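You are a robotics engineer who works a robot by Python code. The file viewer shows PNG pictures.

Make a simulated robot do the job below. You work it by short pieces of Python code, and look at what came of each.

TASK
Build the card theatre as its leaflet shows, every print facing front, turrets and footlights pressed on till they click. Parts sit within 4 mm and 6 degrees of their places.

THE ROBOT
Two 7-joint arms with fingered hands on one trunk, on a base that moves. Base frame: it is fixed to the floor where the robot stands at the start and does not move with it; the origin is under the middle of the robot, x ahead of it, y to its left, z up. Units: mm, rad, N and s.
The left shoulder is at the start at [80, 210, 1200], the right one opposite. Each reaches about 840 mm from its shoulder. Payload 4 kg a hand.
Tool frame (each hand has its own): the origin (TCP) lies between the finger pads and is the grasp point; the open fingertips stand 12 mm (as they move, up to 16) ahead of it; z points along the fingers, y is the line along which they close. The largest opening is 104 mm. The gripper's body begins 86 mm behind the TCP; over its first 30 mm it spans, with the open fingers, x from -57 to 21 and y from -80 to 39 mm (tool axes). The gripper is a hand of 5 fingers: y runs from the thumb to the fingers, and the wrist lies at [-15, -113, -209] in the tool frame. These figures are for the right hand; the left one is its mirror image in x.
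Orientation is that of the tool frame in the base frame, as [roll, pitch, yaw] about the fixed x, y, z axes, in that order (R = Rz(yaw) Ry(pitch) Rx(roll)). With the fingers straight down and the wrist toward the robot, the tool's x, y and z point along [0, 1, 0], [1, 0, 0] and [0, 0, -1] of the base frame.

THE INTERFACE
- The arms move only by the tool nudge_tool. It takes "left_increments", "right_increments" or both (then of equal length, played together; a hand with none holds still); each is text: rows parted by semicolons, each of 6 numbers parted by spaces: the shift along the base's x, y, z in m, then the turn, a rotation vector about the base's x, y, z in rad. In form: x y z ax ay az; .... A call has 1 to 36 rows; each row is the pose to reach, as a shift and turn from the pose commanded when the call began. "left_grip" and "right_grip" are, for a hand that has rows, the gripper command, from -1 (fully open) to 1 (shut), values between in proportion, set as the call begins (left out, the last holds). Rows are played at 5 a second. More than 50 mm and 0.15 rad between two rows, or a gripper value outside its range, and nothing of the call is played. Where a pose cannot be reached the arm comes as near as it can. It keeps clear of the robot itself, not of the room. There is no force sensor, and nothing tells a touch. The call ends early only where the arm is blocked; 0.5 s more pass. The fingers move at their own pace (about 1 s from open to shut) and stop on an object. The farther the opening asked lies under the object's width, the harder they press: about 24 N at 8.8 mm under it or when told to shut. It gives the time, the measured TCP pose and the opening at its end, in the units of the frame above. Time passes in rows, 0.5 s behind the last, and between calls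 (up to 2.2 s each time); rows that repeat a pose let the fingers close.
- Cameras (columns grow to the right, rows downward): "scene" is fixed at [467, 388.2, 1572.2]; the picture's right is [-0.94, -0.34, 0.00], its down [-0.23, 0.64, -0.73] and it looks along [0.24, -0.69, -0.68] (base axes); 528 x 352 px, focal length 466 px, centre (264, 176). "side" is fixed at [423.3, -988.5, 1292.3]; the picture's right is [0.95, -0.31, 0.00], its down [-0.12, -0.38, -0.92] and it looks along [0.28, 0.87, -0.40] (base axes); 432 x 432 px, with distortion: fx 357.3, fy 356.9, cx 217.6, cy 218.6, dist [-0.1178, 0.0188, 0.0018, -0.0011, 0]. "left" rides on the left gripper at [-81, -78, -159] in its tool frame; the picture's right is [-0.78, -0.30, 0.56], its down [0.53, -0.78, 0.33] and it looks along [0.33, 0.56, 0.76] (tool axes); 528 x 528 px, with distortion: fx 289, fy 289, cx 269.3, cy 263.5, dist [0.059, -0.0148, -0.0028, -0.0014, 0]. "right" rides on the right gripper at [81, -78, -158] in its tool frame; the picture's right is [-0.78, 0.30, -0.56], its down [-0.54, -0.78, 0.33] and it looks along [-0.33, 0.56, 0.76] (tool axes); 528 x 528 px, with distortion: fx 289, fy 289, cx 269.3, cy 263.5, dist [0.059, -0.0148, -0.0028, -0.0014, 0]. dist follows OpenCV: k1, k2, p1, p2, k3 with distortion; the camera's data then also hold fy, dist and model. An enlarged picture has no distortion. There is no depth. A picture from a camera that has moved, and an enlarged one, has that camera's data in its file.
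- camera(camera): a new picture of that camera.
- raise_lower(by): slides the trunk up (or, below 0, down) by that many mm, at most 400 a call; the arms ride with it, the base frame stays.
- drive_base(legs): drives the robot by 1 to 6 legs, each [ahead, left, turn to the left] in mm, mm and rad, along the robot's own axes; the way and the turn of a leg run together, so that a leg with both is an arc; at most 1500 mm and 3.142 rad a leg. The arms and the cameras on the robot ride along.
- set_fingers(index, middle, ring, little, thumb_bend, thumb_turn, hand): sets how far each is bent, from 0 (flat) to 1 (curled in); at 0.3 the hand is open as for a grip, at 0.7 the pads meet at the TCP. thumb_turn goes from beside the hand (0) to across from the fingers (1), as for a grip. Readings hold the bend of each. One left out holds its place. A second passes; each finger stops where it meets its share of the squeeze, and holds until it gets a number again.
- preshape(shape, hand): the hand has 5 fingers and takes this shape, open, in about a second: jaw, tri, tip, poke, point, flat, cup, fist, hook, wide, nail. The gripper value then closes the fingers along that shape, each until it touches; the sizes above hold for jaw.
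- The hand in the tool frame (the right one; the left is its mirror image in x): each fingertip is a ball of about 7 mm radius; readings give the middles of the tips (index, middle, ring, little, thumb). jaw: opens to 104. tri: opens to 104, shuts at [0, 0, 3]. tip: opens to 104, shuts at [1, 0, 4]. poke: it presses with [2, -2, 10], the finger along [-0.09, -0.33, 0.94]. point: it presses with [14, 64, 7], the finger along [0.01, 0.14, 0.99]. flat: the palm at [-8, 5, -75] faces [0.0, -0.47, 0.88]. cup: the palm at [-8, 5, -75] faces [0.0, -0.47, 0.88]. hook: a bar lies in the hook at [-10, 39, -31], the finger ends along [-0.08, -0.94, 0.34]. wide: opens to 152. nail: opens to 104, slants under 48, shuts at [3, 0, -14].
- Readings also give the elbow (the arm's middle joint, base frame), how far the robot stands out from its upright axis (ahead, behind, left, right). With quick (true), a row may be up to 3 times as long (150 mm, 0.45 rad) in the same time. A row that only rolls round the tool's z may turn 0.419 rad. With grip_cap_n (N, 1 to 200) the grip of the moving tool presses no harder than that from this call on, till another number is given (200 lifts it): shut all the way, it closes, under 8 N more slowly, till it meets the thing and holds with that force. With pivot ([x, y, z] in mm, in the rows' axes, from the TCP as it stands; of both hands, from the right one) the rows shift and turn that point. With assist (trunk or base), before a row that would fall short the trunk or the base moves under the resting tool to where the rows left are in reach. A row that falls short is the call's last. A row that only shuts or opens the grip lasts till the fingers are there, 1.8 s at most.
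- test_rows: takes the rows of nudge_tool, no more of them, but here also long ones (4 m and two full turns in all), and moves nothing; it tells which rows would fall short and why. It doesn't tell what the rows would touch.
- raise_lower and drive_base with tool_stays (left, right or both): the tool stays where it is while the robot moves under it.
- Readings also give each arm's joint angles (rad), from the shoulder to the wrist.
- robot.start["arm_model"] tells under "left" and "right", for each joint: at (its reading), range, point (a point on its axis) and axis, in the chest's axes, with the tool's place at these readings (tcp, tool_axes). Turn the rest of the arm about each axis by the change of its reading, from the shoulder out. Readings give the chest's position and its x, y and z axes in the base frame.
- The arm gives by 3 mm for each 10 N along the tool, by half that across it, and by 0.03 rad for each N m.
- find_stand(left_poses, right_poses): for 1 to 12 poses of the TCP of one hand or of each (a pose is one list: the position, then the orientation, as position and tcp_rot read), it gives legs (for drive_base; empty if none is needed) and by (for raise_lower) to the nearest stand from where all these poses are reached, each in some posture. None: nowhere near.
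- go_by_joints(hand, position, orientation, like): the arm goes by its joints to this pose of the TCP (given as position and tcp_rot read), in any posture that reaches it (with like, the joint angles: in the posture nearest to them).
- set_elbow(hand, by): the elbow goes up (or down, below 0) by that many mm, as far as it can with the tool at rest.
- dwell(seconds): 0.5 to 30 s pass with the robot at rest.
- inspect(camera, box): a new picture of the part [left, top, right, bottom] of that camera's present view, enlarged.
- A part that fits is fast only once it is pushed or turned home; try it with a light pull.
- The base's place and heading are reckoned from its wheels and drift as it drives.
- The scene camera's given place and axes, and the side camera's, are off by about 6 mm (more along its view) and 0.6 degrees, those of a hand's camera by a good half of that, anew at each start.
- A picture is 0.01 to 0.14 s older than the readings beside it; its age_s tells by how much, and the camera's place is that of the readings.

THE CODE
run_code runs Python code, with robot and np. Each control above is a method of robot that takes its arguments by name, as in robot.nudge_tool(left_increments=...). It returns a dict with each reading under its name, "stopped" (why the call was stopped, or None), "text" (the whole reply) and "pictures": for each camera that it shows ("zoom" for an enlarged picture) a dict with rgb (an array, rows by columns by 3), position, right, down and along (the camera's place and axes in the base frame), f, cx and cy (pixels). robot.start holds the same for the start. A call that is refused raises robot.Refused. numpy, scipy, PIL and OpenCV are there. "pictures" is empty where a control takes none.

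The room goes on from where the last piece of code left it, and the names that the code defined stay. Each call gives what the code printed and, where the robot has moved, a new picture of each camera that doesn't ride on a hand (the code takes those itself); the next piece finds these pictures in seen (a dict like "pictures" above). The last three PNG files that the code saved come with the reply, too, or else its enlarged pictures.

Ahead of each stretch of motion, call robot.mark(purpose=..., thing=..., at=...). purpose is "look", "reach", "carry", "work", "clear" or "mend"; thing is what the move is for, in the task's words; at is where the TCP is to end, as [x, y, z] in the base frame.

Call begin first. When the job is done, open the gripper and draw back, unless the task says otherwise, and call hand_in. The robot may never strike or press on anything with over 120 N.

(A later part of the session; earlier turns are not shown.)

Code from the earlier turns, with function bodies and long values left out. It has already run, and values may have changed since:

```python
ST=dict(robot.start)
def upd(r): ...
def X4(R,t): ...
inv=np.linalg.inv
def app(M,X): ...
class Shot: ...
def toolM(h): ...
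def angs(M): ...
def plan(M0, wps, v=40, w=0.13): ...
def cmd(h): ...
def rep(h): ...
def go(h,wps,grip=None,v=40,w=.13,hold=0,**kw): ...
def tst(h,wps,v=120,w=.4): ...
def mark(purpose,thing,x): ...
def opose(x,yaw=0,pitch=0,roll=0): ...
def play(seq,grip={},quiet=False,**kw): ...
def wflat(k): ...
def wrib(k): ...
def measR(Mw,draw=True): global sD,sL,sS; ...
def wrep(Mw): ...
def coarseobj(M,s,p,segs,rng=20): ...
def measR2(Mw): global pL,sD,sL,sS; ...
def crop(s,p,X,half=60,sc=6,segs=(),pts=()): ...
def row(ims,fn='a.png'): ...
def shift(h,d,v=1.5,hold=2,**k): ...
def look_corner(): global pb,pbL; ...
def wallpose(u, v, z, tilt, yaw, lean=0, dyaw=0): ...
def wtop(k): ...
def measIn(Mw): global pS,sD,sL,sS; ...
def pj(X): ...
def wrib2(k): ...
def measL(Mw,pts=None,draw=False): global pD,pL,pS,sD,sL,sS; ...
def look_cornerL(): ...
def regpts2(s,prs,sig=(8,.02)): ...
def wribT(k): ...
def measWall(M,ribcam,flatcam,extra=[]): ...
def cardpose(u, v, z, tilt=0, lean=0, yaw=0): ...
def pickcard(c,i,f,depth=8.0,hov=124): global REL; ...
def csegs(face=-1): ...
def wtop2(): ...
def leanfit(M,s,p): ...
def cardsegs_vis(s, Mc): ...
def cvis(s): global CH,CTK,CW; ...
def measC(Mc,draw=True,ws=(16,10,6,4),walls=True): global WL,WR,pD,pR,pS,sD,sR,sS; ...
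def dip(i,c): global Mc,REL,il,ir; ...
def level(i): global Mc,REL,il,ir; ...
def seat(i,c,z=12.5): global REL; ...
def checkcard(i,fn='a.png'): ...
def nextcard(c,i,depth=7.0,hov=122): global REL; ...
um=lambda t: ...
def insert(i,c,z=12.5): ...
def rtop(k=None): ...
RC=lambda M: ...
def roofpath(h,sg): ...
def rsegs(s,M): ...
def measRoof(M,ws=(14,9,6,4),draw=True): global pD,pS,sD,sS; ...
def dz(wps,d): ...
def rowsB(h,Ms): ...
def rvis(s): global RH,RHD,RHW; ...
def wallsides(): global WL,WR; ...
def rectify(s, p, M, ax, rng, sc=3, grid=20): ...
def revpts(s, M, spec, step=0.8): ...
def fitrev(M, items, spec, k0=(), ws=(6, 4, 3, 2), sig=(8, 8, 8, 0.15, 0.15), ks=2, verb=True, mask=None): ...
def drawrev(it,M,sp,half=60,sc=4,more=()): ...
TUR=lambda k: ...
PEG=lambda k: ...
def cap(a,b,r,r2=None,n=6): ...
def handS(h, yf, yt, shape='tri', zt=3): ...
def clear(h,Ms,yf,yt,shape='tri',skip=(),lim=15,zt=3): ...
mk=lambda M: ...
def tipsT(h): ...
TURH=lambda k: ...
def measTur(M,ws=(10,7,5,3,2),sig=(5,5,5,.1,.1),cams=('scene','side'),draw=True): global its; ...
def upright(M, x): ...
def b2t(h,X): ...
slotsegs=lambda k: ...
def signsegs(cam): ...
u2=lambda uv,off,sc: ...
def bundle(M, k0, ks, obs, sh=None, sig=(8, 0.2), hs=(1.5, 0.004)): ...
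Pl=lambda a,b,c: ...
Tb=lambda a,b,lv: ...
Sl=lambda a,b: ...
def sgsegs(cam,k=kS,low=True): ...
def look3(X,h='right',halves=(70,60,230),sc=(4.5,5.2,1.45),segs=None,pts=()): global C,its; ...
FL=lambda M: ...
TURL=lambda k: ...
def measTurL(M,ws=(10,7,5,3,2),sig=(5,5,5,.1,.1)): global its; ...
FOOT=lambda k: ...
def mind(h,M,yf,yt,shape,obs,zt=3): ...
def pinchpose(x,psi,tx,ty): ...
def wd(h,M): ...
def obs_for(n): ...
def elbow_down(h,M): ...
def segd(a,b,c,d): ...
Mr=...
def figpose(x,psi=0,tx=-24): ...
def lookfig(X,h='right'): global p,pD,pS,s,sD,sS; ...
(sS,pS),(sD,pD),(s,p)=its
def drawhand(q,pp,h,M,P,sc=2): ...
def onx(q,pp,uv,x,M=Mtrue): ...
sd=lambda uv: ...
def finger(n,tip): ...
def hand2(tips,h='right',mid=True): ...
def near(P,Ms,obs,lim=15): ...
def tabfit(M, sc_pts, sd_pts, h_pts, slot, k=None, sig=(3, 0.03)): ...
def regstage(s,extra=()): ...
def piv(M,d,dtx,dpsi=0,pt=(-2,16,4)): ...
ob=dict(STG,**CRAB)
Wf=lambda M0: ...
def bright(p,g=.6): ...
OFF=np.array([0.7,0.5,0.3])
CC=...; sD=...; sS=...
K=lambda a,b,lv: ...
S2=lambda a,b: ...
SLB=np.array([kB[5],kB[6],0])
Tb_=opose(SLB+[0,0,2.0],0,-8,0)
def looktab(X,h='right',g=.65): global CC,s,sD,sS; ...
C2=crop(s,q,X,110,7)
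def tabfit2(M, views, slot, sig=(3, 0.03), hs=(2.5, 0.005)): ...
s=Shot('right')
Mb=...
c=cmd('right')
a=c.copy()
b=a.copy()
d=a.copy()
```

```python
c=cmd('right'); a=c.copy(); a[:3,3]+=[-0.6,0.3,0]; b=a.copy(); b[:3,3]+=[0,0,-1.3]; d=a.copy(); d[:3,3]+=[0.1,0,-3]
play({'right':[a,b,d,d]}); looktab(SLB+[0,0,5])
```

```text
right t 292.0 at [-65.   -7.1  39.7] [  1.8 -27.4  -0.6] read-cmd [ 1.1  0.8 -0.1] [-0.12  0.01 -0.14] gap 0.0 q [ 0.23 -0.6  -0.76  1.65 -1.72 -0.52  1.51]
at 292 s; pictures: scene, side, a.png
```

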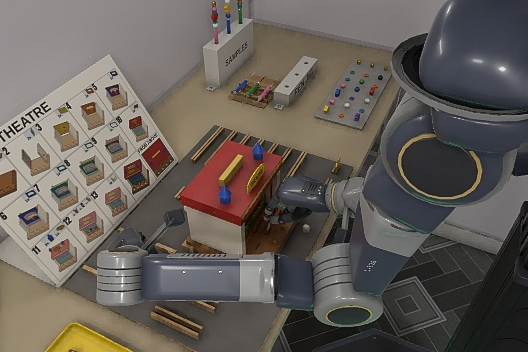

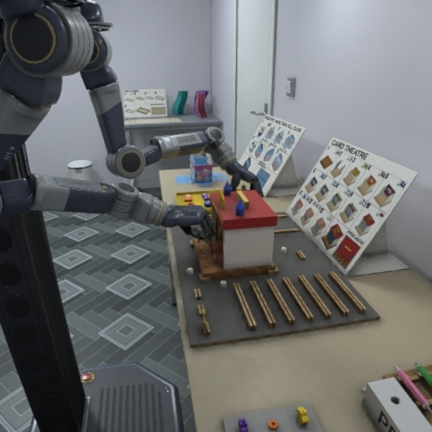

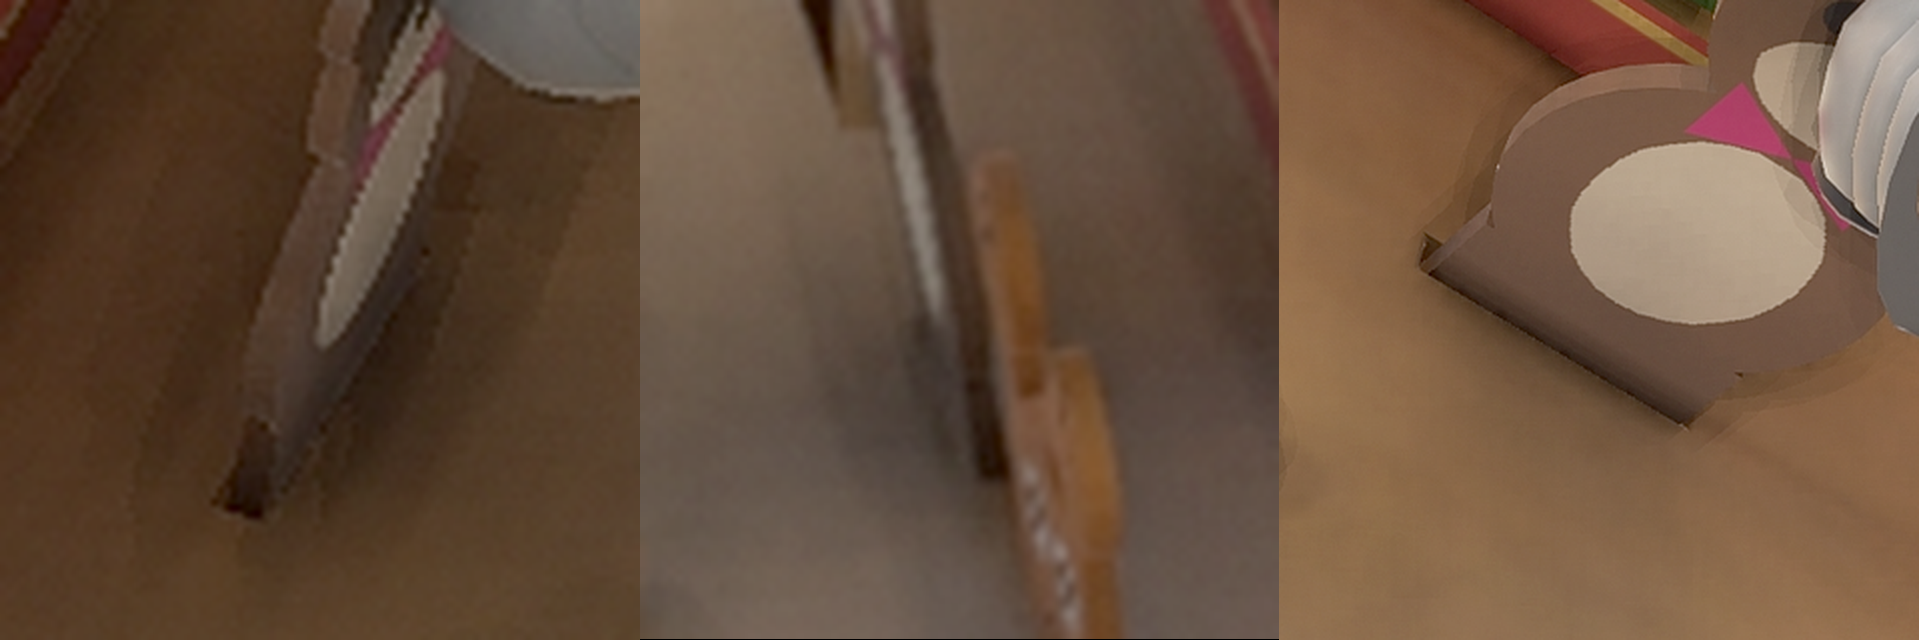

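```python
Mb=opose([-49.1,-0.3,-4.0],-0.4,-8.6,-0.3); REL=inv(Mb)@cmd('right')
go('right',[opose([-49.05,-0.2,-9.5],0,-5,0)@REL],v=2,w=.025,hold=1)
looktab(SLB+[0,0,5]); _=measRoof(Mr,ws=(6,4),draw=False)
```

```text
right t 293.4 at [-64.   -5.4  35.8] [  1.8 -24.    0.3] read-cmd [-0.8  2.7  0.5] [ 0.26 -0.13 -0.18] gap 0.0 q [ 0.32 -0.62 -0.77  1.67 -1.56 -0.46  1.31]
fit ['scene 319/362', 'side 334/361'] [] pos [ 22.96   0.8  131.14] zyx [0.14 0.15 0.04]
at 293 s; pictures: scene, side, a.png
```

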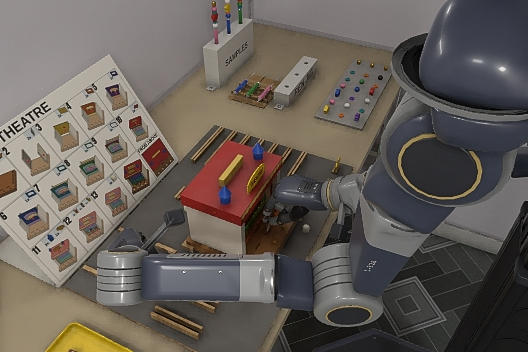

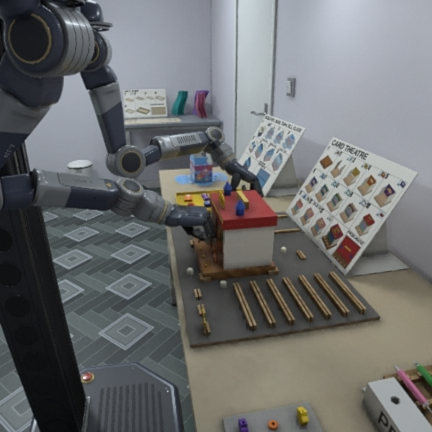

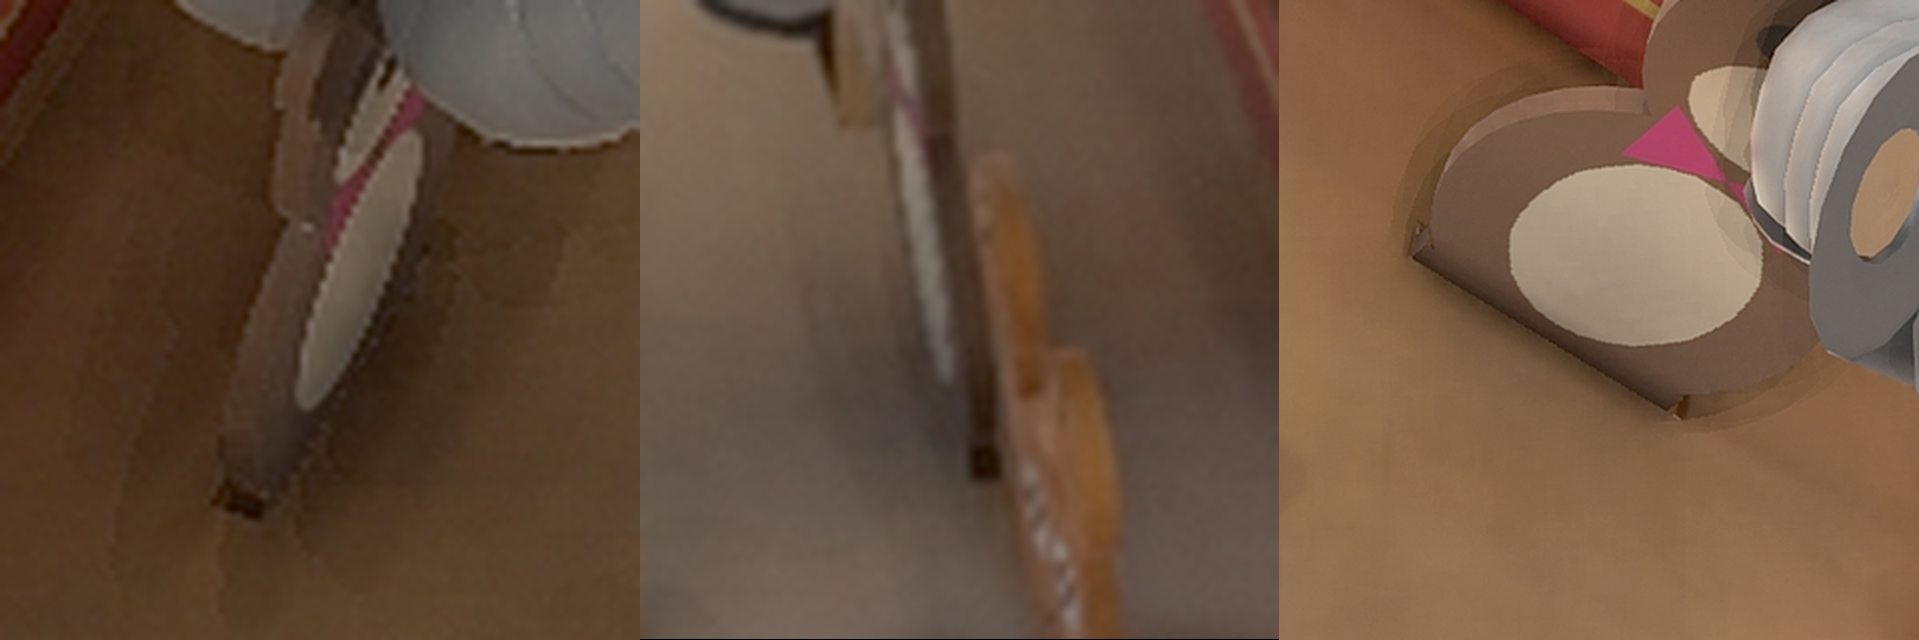

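```python
mark('clear','bear figure',[-100,-15,70])
r=upd(robot.set_fingers(index=0.54,thumb_bend=0.72,hand='right')); print(ST['right_bend'],np.array(ST['right_fingertips'])[[0,4]])
looktab(SLB+[0,0,5])
C0=cmd('right'); M0=X4(C0[:3,:3],C0[:3,3]+[-1,1,0.3]); Po=hand2(ST['right_fingertips'],mid=False)
ob['bear']=((-54,-13,0),(-46.5,13,41)); pv=(6.5,22,4)
Wf=lambda M:[piv(M,(0,0,5),-5,0,pv),piv(M,(-1,0,12),-10,-1,pv),piv(M,(-6,0,17),-11,-2,pv),piv(M,(-28,-3,22),-10,-2,pv),piv(M,(-48,-40,30),-7,-2,pv)]
print(near(Po,plan(M0,Wf(M0),3,.03),ob,10))
```

```text
[0.51, 0.95, 0.95, 0.96, 0.73, 0.99] [[ 6.1 30.6  6.2]
 [ 5.3 -4.4  2.3]]
{('fingers', 'roof'): (4.9, 0), ('fingers', 'bear'): (5.7, 0), ('thumb', 'bear'): (4.9, 3)}
at 295 s; pictures: scene, side, a.png
```

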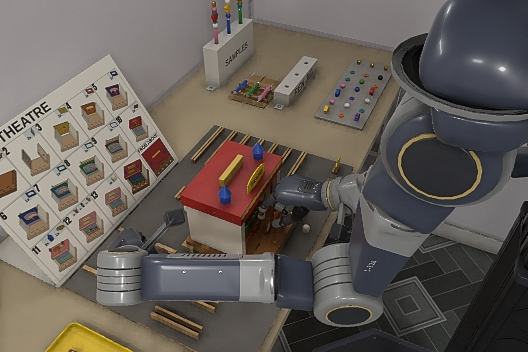

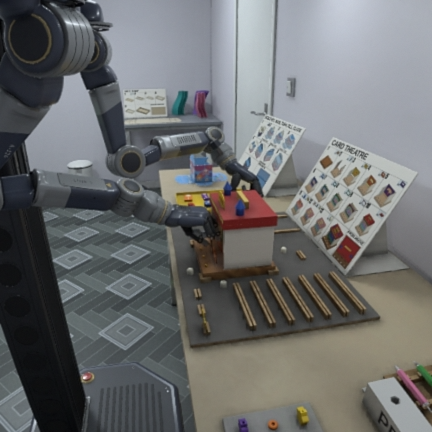

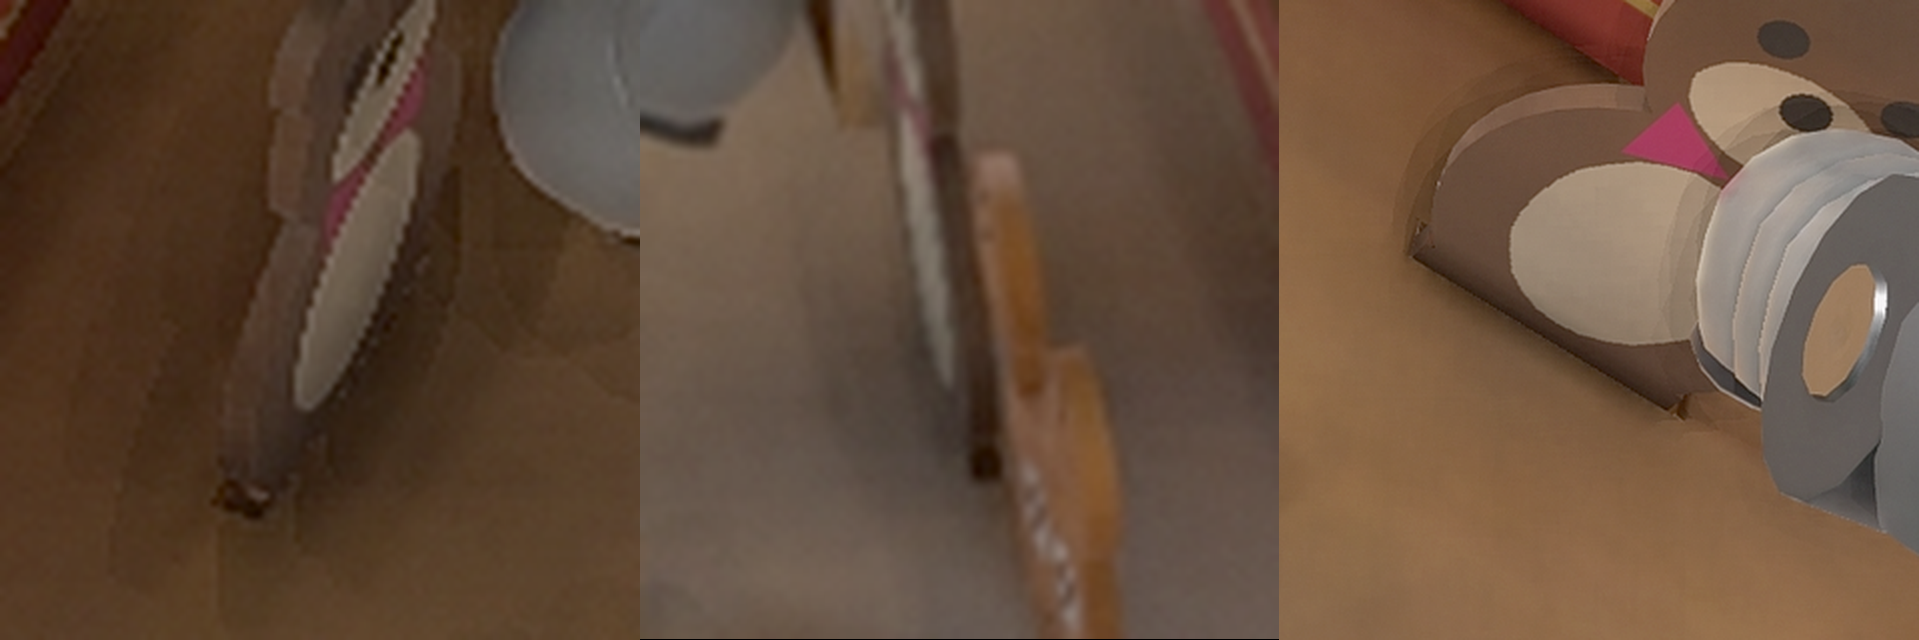

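```python
DK=np.array([-112,-257.5,18.5]); PT=np.array([6.7,11,2.0])
W=[(w,v) for w,v in zip(Wf(C0),(5,6,7,18,34))]+[figpose([-112,-170,62],0,-29),(figpose(DK+OFF+[0,0,24],0,-27),30)]
Ms=plan(C0,W,40,.08); print(near(Po,[X4(M[:3,:3],M[:3,3]+[-1,1,0.3]) for M in Ms],ob,10))
if tst('right',W,40,.08):
    play({'right':Ms[:7]},quiet=True); mark('reach','duck figure',DK); play({'right':Ms[7:]+[Ms[-1]]})
    print(np.array(ST['right_fingertips'])[[0,4]]); lookfig(DK+[0,0,5]); _=measRoof(Mr,ws=(6,4),draw=False)
    p=s.zoom([DK+[0,-5,-10]],mn=110)
    row([rectify(q,pp,opose([-113,0,0]),(1,2),(-235,-295,35,-25),10,10) for q,pp in ((s,p),(sS,pS),(sD,pD))],'b.png')
```

```text
{('fingers', 'roof'): (5.1, 0), ('fingers', 'bear'): (6.1, 0), ('thumb', 'bear'): (4.9, 1)}
13 every row is in reach
right t 298.3 at [-124.  -264.8   39.4] [ -0.2 -27.1  -0.1] read-cmd [-1.9 -1.1 -0.2] [-0.05 -0.12 -0.21] gap 17.4 q [-0.66 -1.02  0.24  1.83 -1.95 -0.4   2.42]
[[ 5.  28.   3.5]
 [ 6.3 -4.6  2.1]]
fit ['scene 269/361', 'side 337/361'] [] pos [ 22.88   0.8  131.13] zyx [0.13 0.09 0.04]
at 298 s; pictures: scene, side, a.png, b.png
```

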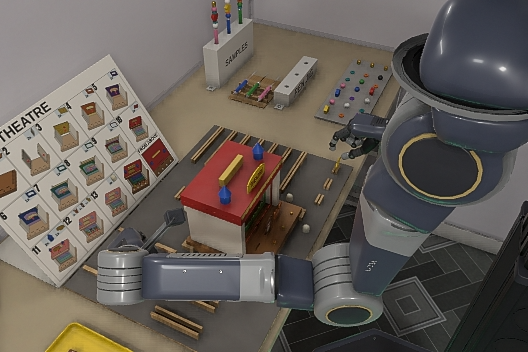

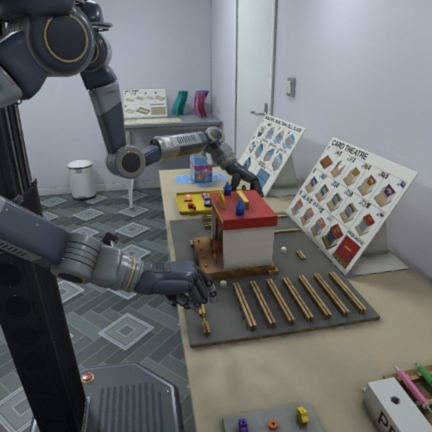

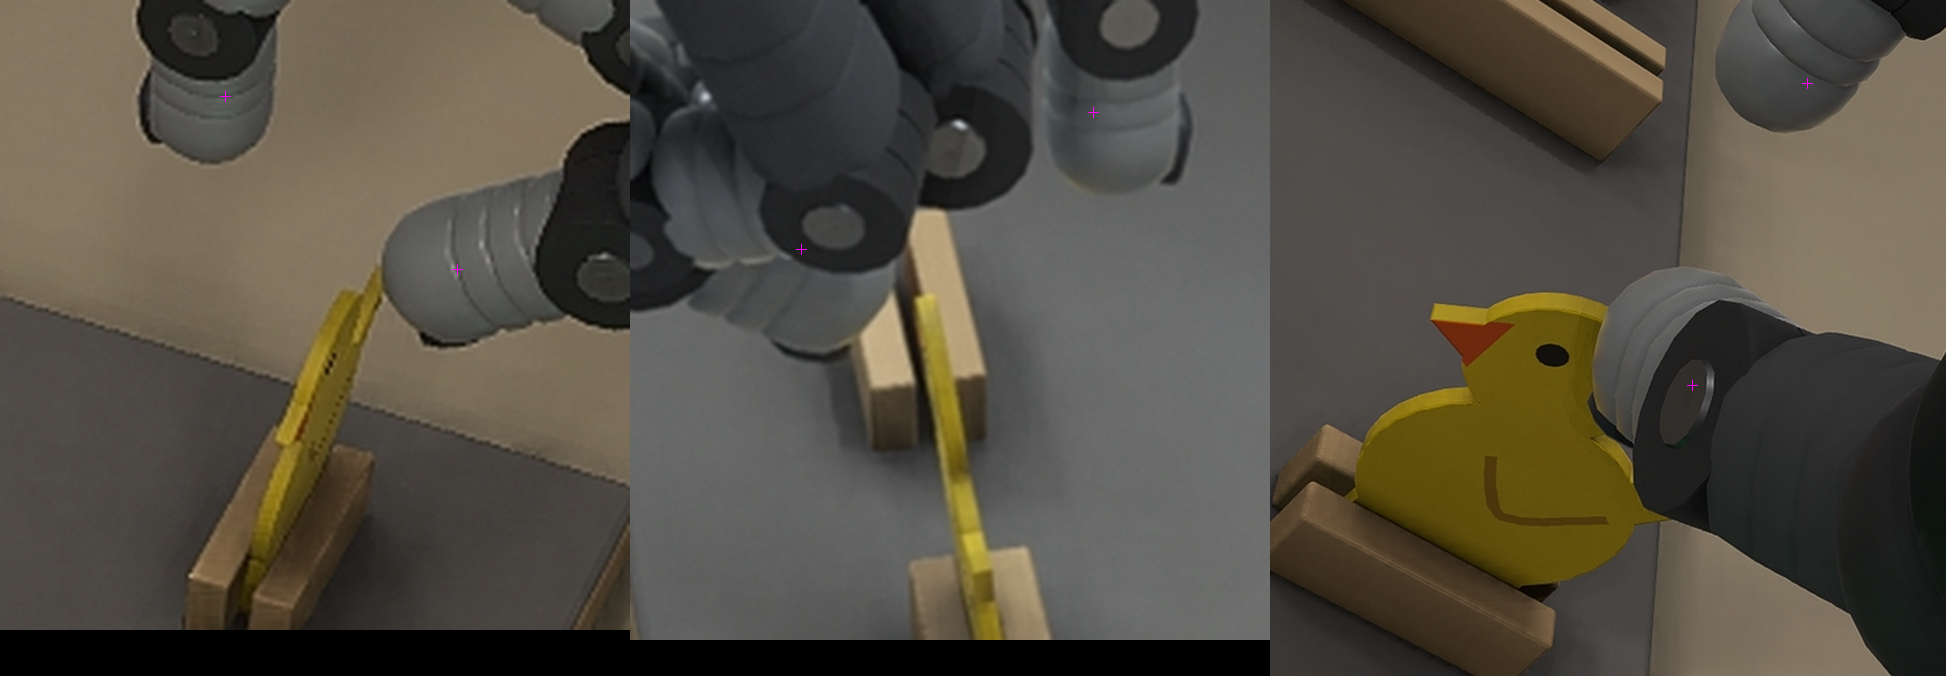

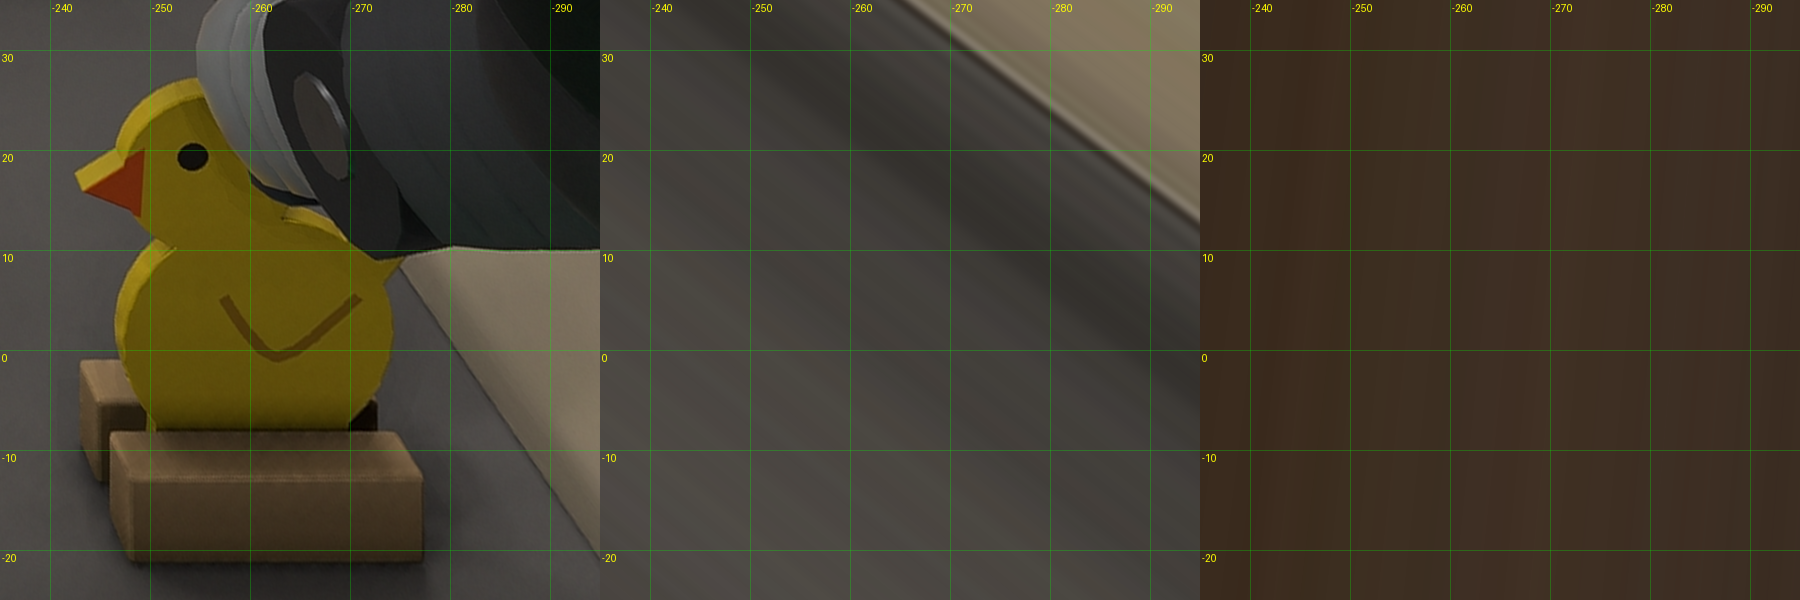

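```python
DK=np.array([-111.5,-257.8,19.3]); OFF=np.array([0.4,0.8,1.0])
go('right',[figpose(DK+OFF,0,-26)],v=9,hold=0,quiet=True)
r=upd(robot.set_fingers(index=0.70,thumb_bend=0.78,hand='right'))
print(ST['right_bend'],ST['right_finger_gap'],np.array(ST['right_fingertips'])[[0,4]]); rep('right'); print(tipsT('right')[[0,4]].round(1)); lookfig(DK+[0,0,-3])
```

```text
[0.59, 0.95, 0.95, 0.96, 0.76, 0.99] 0.1 [[ 6.8 18.3  5.7]
 [ 7.   6.9 -3.4]]
right t 300.7 at [-122.9 -263.5   18.6] [ -0.  -26.1   0.1] read-cmd [-1.1  0.2  1.3] [ 0.06 -0.09  0.02] gap 0.1 q [-0.69 -0.98  0.23  1.76 -1.95 -0.42  2.44]
[[-104.1 -256.7   21.5]
 [-118.3 -256.6   24.6]]
at 301 s; pictures: scene, side, a.png
```

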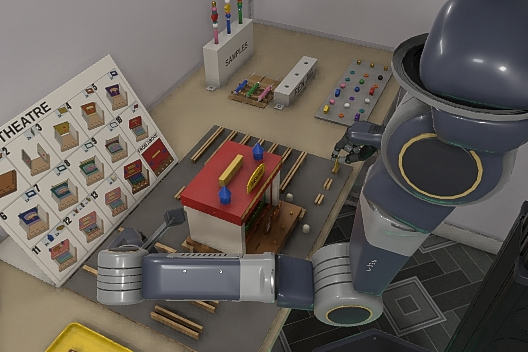

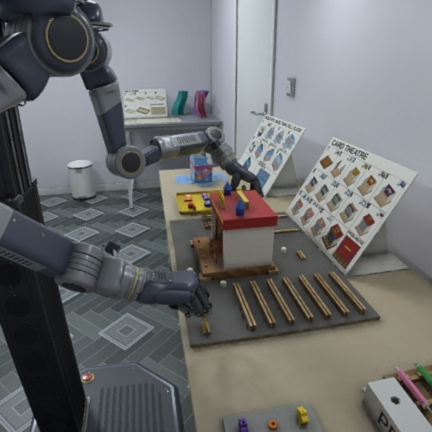

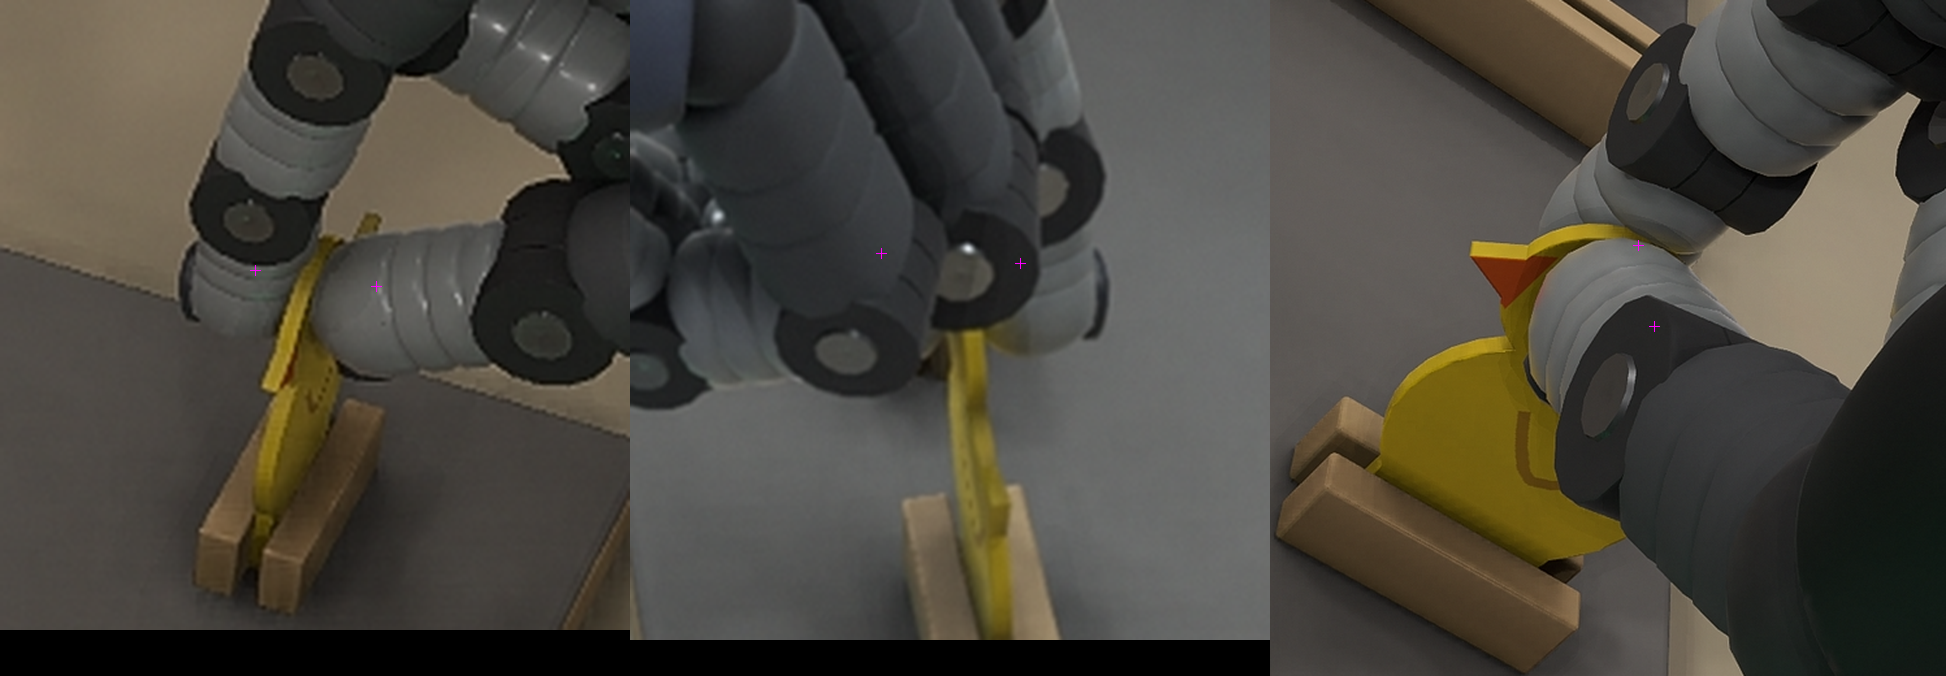

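```python
PT=np.array([6.9,12,1.6]); c=cmd('right'); x0=app(c,PT); print(x0)
SLD=np.array([-49.5,45.9,0]); P=hand2(ST['right_fingertips'],mid=False); OF2=np.array([0.8,-1,-0.3])
W=[(figpose(x0+[0,0,14],0,-26),7),figpose(x0+[2,12,36],0,-27),figpose([-100,-120,66],0,-29),figpose([-82,-20,66],0,-30),figpose([-72,35,62],0,-30),(figpose(SLD+OF2+[-9,4.5,55],0,-30),15),(figpose(SLD+OF2+[-6,4.5,50],0,-30),8)]
Ms=plan(c,W,38,.12); print(near(P,Ms,ob,14))
print('camera to left elbow',np.linalg.norm(app(Ms[-1],(83,-84,-166))-b2t('left',ST['left_elbow'])).round())
if tst('right',W,38,.12):
    mark('carry','duck figure',SLD+[-11,-2,30]); go('right',W,v=38,w=.12,hold=1)
    print(np.array(ST['right_fingertips'])[[0,4]])
    sS=Shot('scene'); sD=Shot('side'); s=Shot('right'); X=SLD+[-2,0,22]
    CC=[crop(sS,bright(sS.zoom([X]),.75),X,100,4.8),crop(sD,bright(sD.zoom([X]),.75),X,80,6),crop(s,s.zoom([X]),X,264,2.8)]
    row([c[0] for c in CC[:2]],'a.png'); CC[2][0].save('b.png')
```

```text
[-110.377 -256.8     21.098]
{('fingers', 'roof'): (10.2, 12)}
camera to left elbow 102.0
14 every row is in reach
right t 304.0 at [-66.7  43.6  45.6] [ -0.1 -30.   -0.2] read-cmd [-0.8  1.1  0.5] [-0.17  0.01 -0.15] gap 0.0 q [ 0.39 -0.57 -1.03  1.51 -1.85 -0.69  1.62]
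[[ 7.4 16.6  5.6]
 [ 6.9  5.9 -1. ]]
at 304 s; pictures: scene, side, a.png, b.png
```

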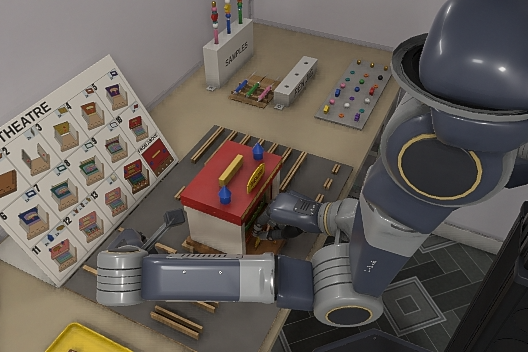

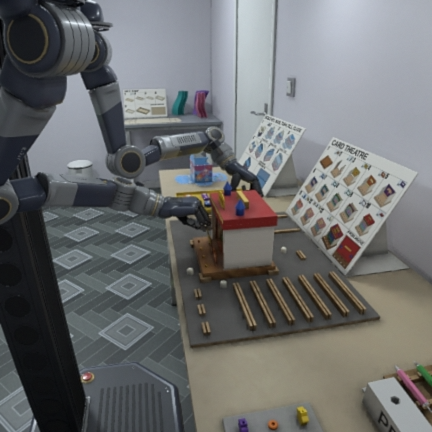

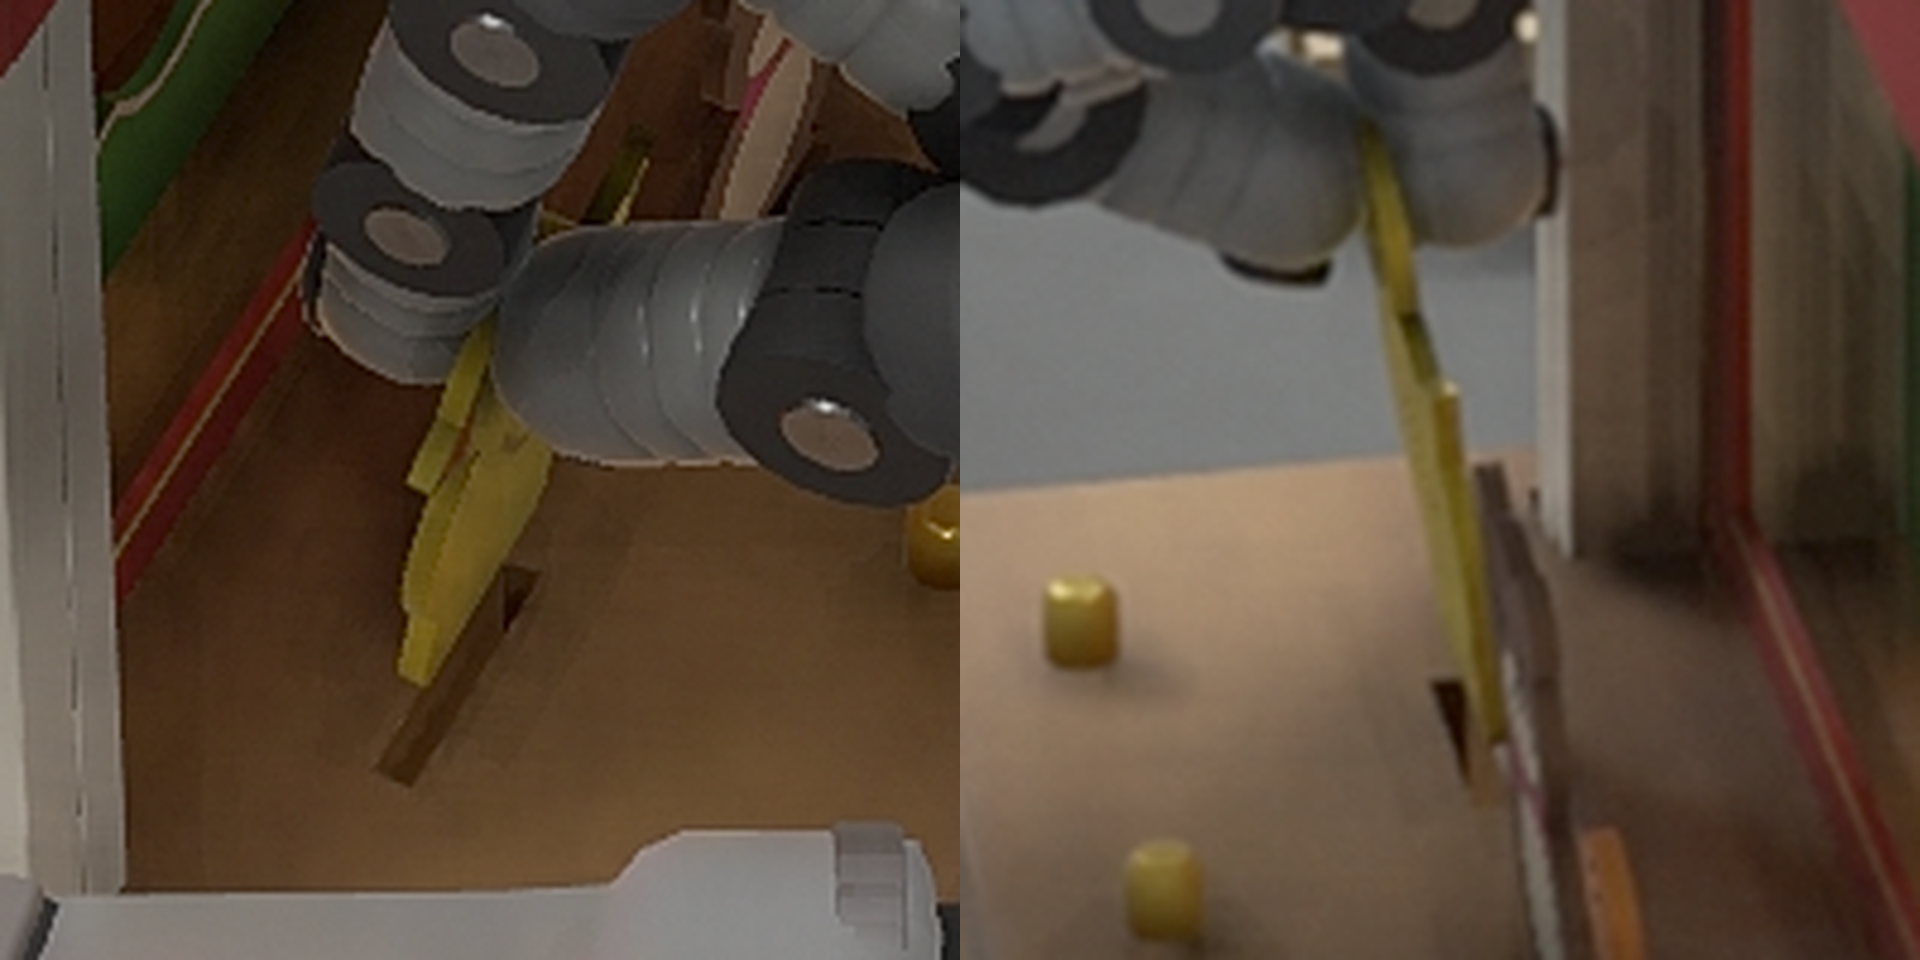

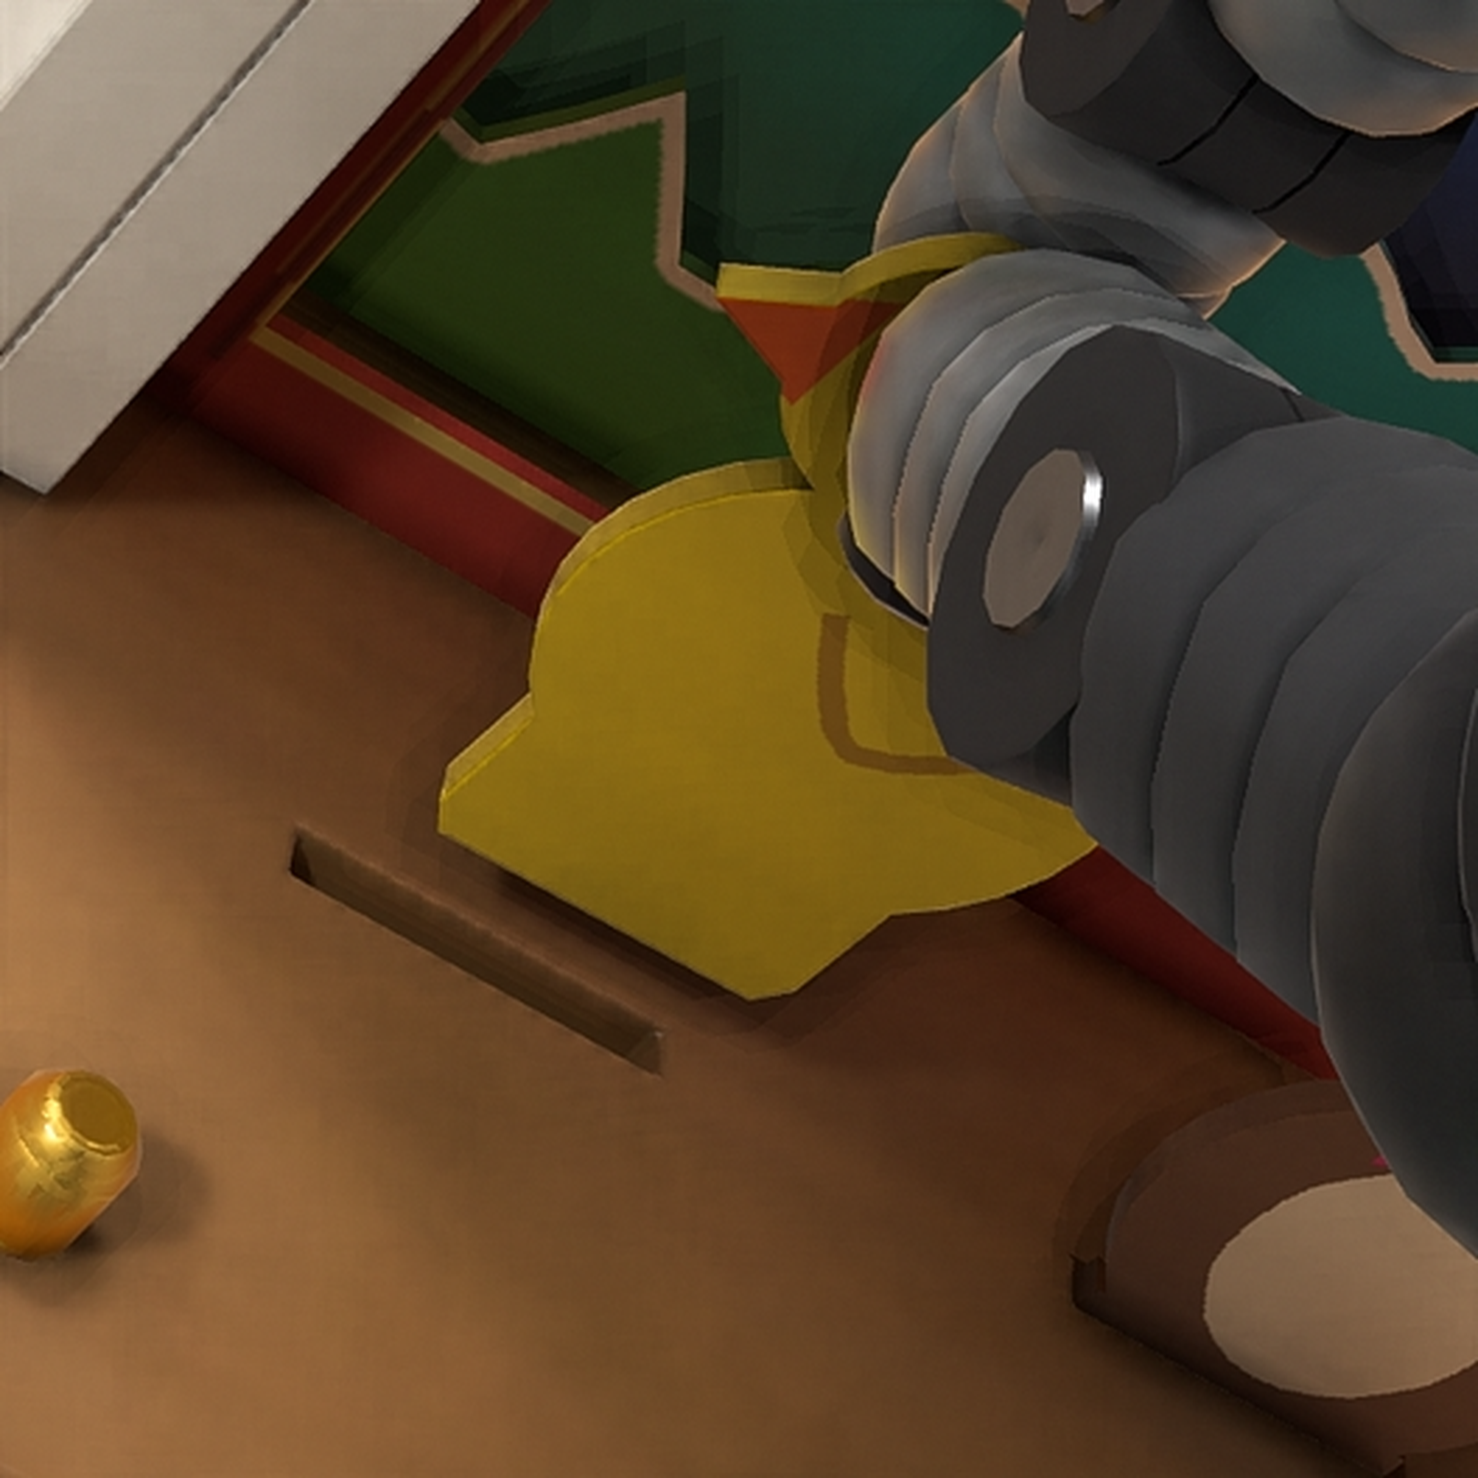

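```python
A=(sS,CC[0][1],4.8,0); B=(sD,CC[1][1],6,960); Hh=(s,CC[2][1],2.8,0)
def fpt(n):
    a={'F':-1,'B':1,'M':0,'s':0}[n[0]]
    if n[1:]=='beak': return 'o',(lambda k:(a*k[0],k[8],k[9]))
    if n[1:]=='tail': return 'o',(lambda k:(a*k[0],k[10],k[11]))
    if n[0]=='s': a={'F':-1,'B':1}[n[1]]; b={'L':1,'R':-1}[n[2]]; return 'w',(lambda k:(k[4]+a*k[6],k[5]+b*k[7],0))
    b={'L':1,'R':-1}[n[1]]; l=int(n[2]); return 'o',(lambda k:(a*k[0],b*(k[1]-(k[3] if l==0 else 0)),(0,k[3],k[2])[l]))
views=[(A,{'BL1':(398,672),'FL1':(421,686),'FL2':(433,627),'BL2':(408,617),'Fbeak':(428,494),'Bbeak':(406,484),'Ftail':(650,140),'sBL':(373,769),'sFL':(412,786),'sBR':(505,563),'sFR':(541,572)}),
 (B,{'FR0':(1484,742),'Mtail':(1449,385),'sFL':(1429,681),'sBL':(1463,680),'sFR':(1476,803)}),
 (Hh,{'FL1':(440,800),'BL1':(446,770),'FL0':(440,833),'FR0':(750,1000),'FR1':(795,992),'FL2':(531,717),'FR2':(888,915),'Fbeak':(716,297),'Bbeak':(720,263),'sBL':(297,822),'sFL':(288,870),'sBR':(662,1032),'sFR':(660,1075)})]
obs=[V_+fpt(n)+(uv,) for V_,d in views for n,uv in d.items()]
Md,kD=bundle(opose(SLD+[1,0,6],0,-8,0),[1,9.9,9.5,1.2,-49.5,45.9,1.45,10.38,17,37.5,-18,36],np.array([.05,.2,2,.3,.3,.3,.1,.15,2,2,4,4]),obs,s,hs=(3,.008))
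DIT=inv(Md)@toolM('right'); print('pinch in duck',app(DIT,PT).round(1),angs(DIT).round(1)); SLD=np.array([kD[4],kD[5],0])
for z,ln in ((1.5,7),(1.5,5),(-4,6),(-9,4.5)): print(z,ln,near(P,[opose(SLD+[0,0,z],0,-ln,0)@DIT],ob,12))
```

```text
pos [-49.01  42.99   5.85] zyx [ 0.61 -8.86 -1.27] k [  0.98   9.85   8.96   1.47 -49.47  45.77   1.44  10.35  18.08  35.59 -17.31  34.06] cam [-0.5  2.5 -0.5] 
res [1.  0.5 0.8 1.3 0.6 1.7 0.2 0.8 0.7 0.6 1.5 1.4 1.  0.1 1.3 1.7 1.2 0.6 3.  2.1 0.6 1.1 0.2 0.4 0.9 1.3 0.4 0.8 0.3]
pinch in duck [ 0.5  6.5 45. ] [ -1.1 -21.1   1.1]
1.5 7 {('fingers', 'roof'): (10.3, 0)}
1.5 5 {('fingers', 'roof'): (7.3, 0)}
-4 6 {('fingers', 'roof'): (11.4, 0)}
-9 4.5 {('fingers', 'roof'): (10.7, 0)}
at 304 s; pictures: none, as the robot has not moved
```

```python
REL=inv(Md)@cmd('right'); Td=opose(SLD+[0,0,1.8],0,-6,0)
go('right',[(opose(SLD+[0,0,5],0,-6,0)@REL,2.5),(Td@REL,1.6)],w=.04,hold=1)
looktab(SLD+[0,0,5],g=.8)
```

```text
right t 305.3 at [-64.   46.5  43.4] [ -1.3 -27.    1.4] read-cmd [0.4 2.  1.6] [ 0.03  0.12 -0.12] gap 0.0 q [ 0.47 -0.61 -1.03  1.52 -1.8  -0.62  1.55]
at 305 s; pictures: scene, side, a.png
```

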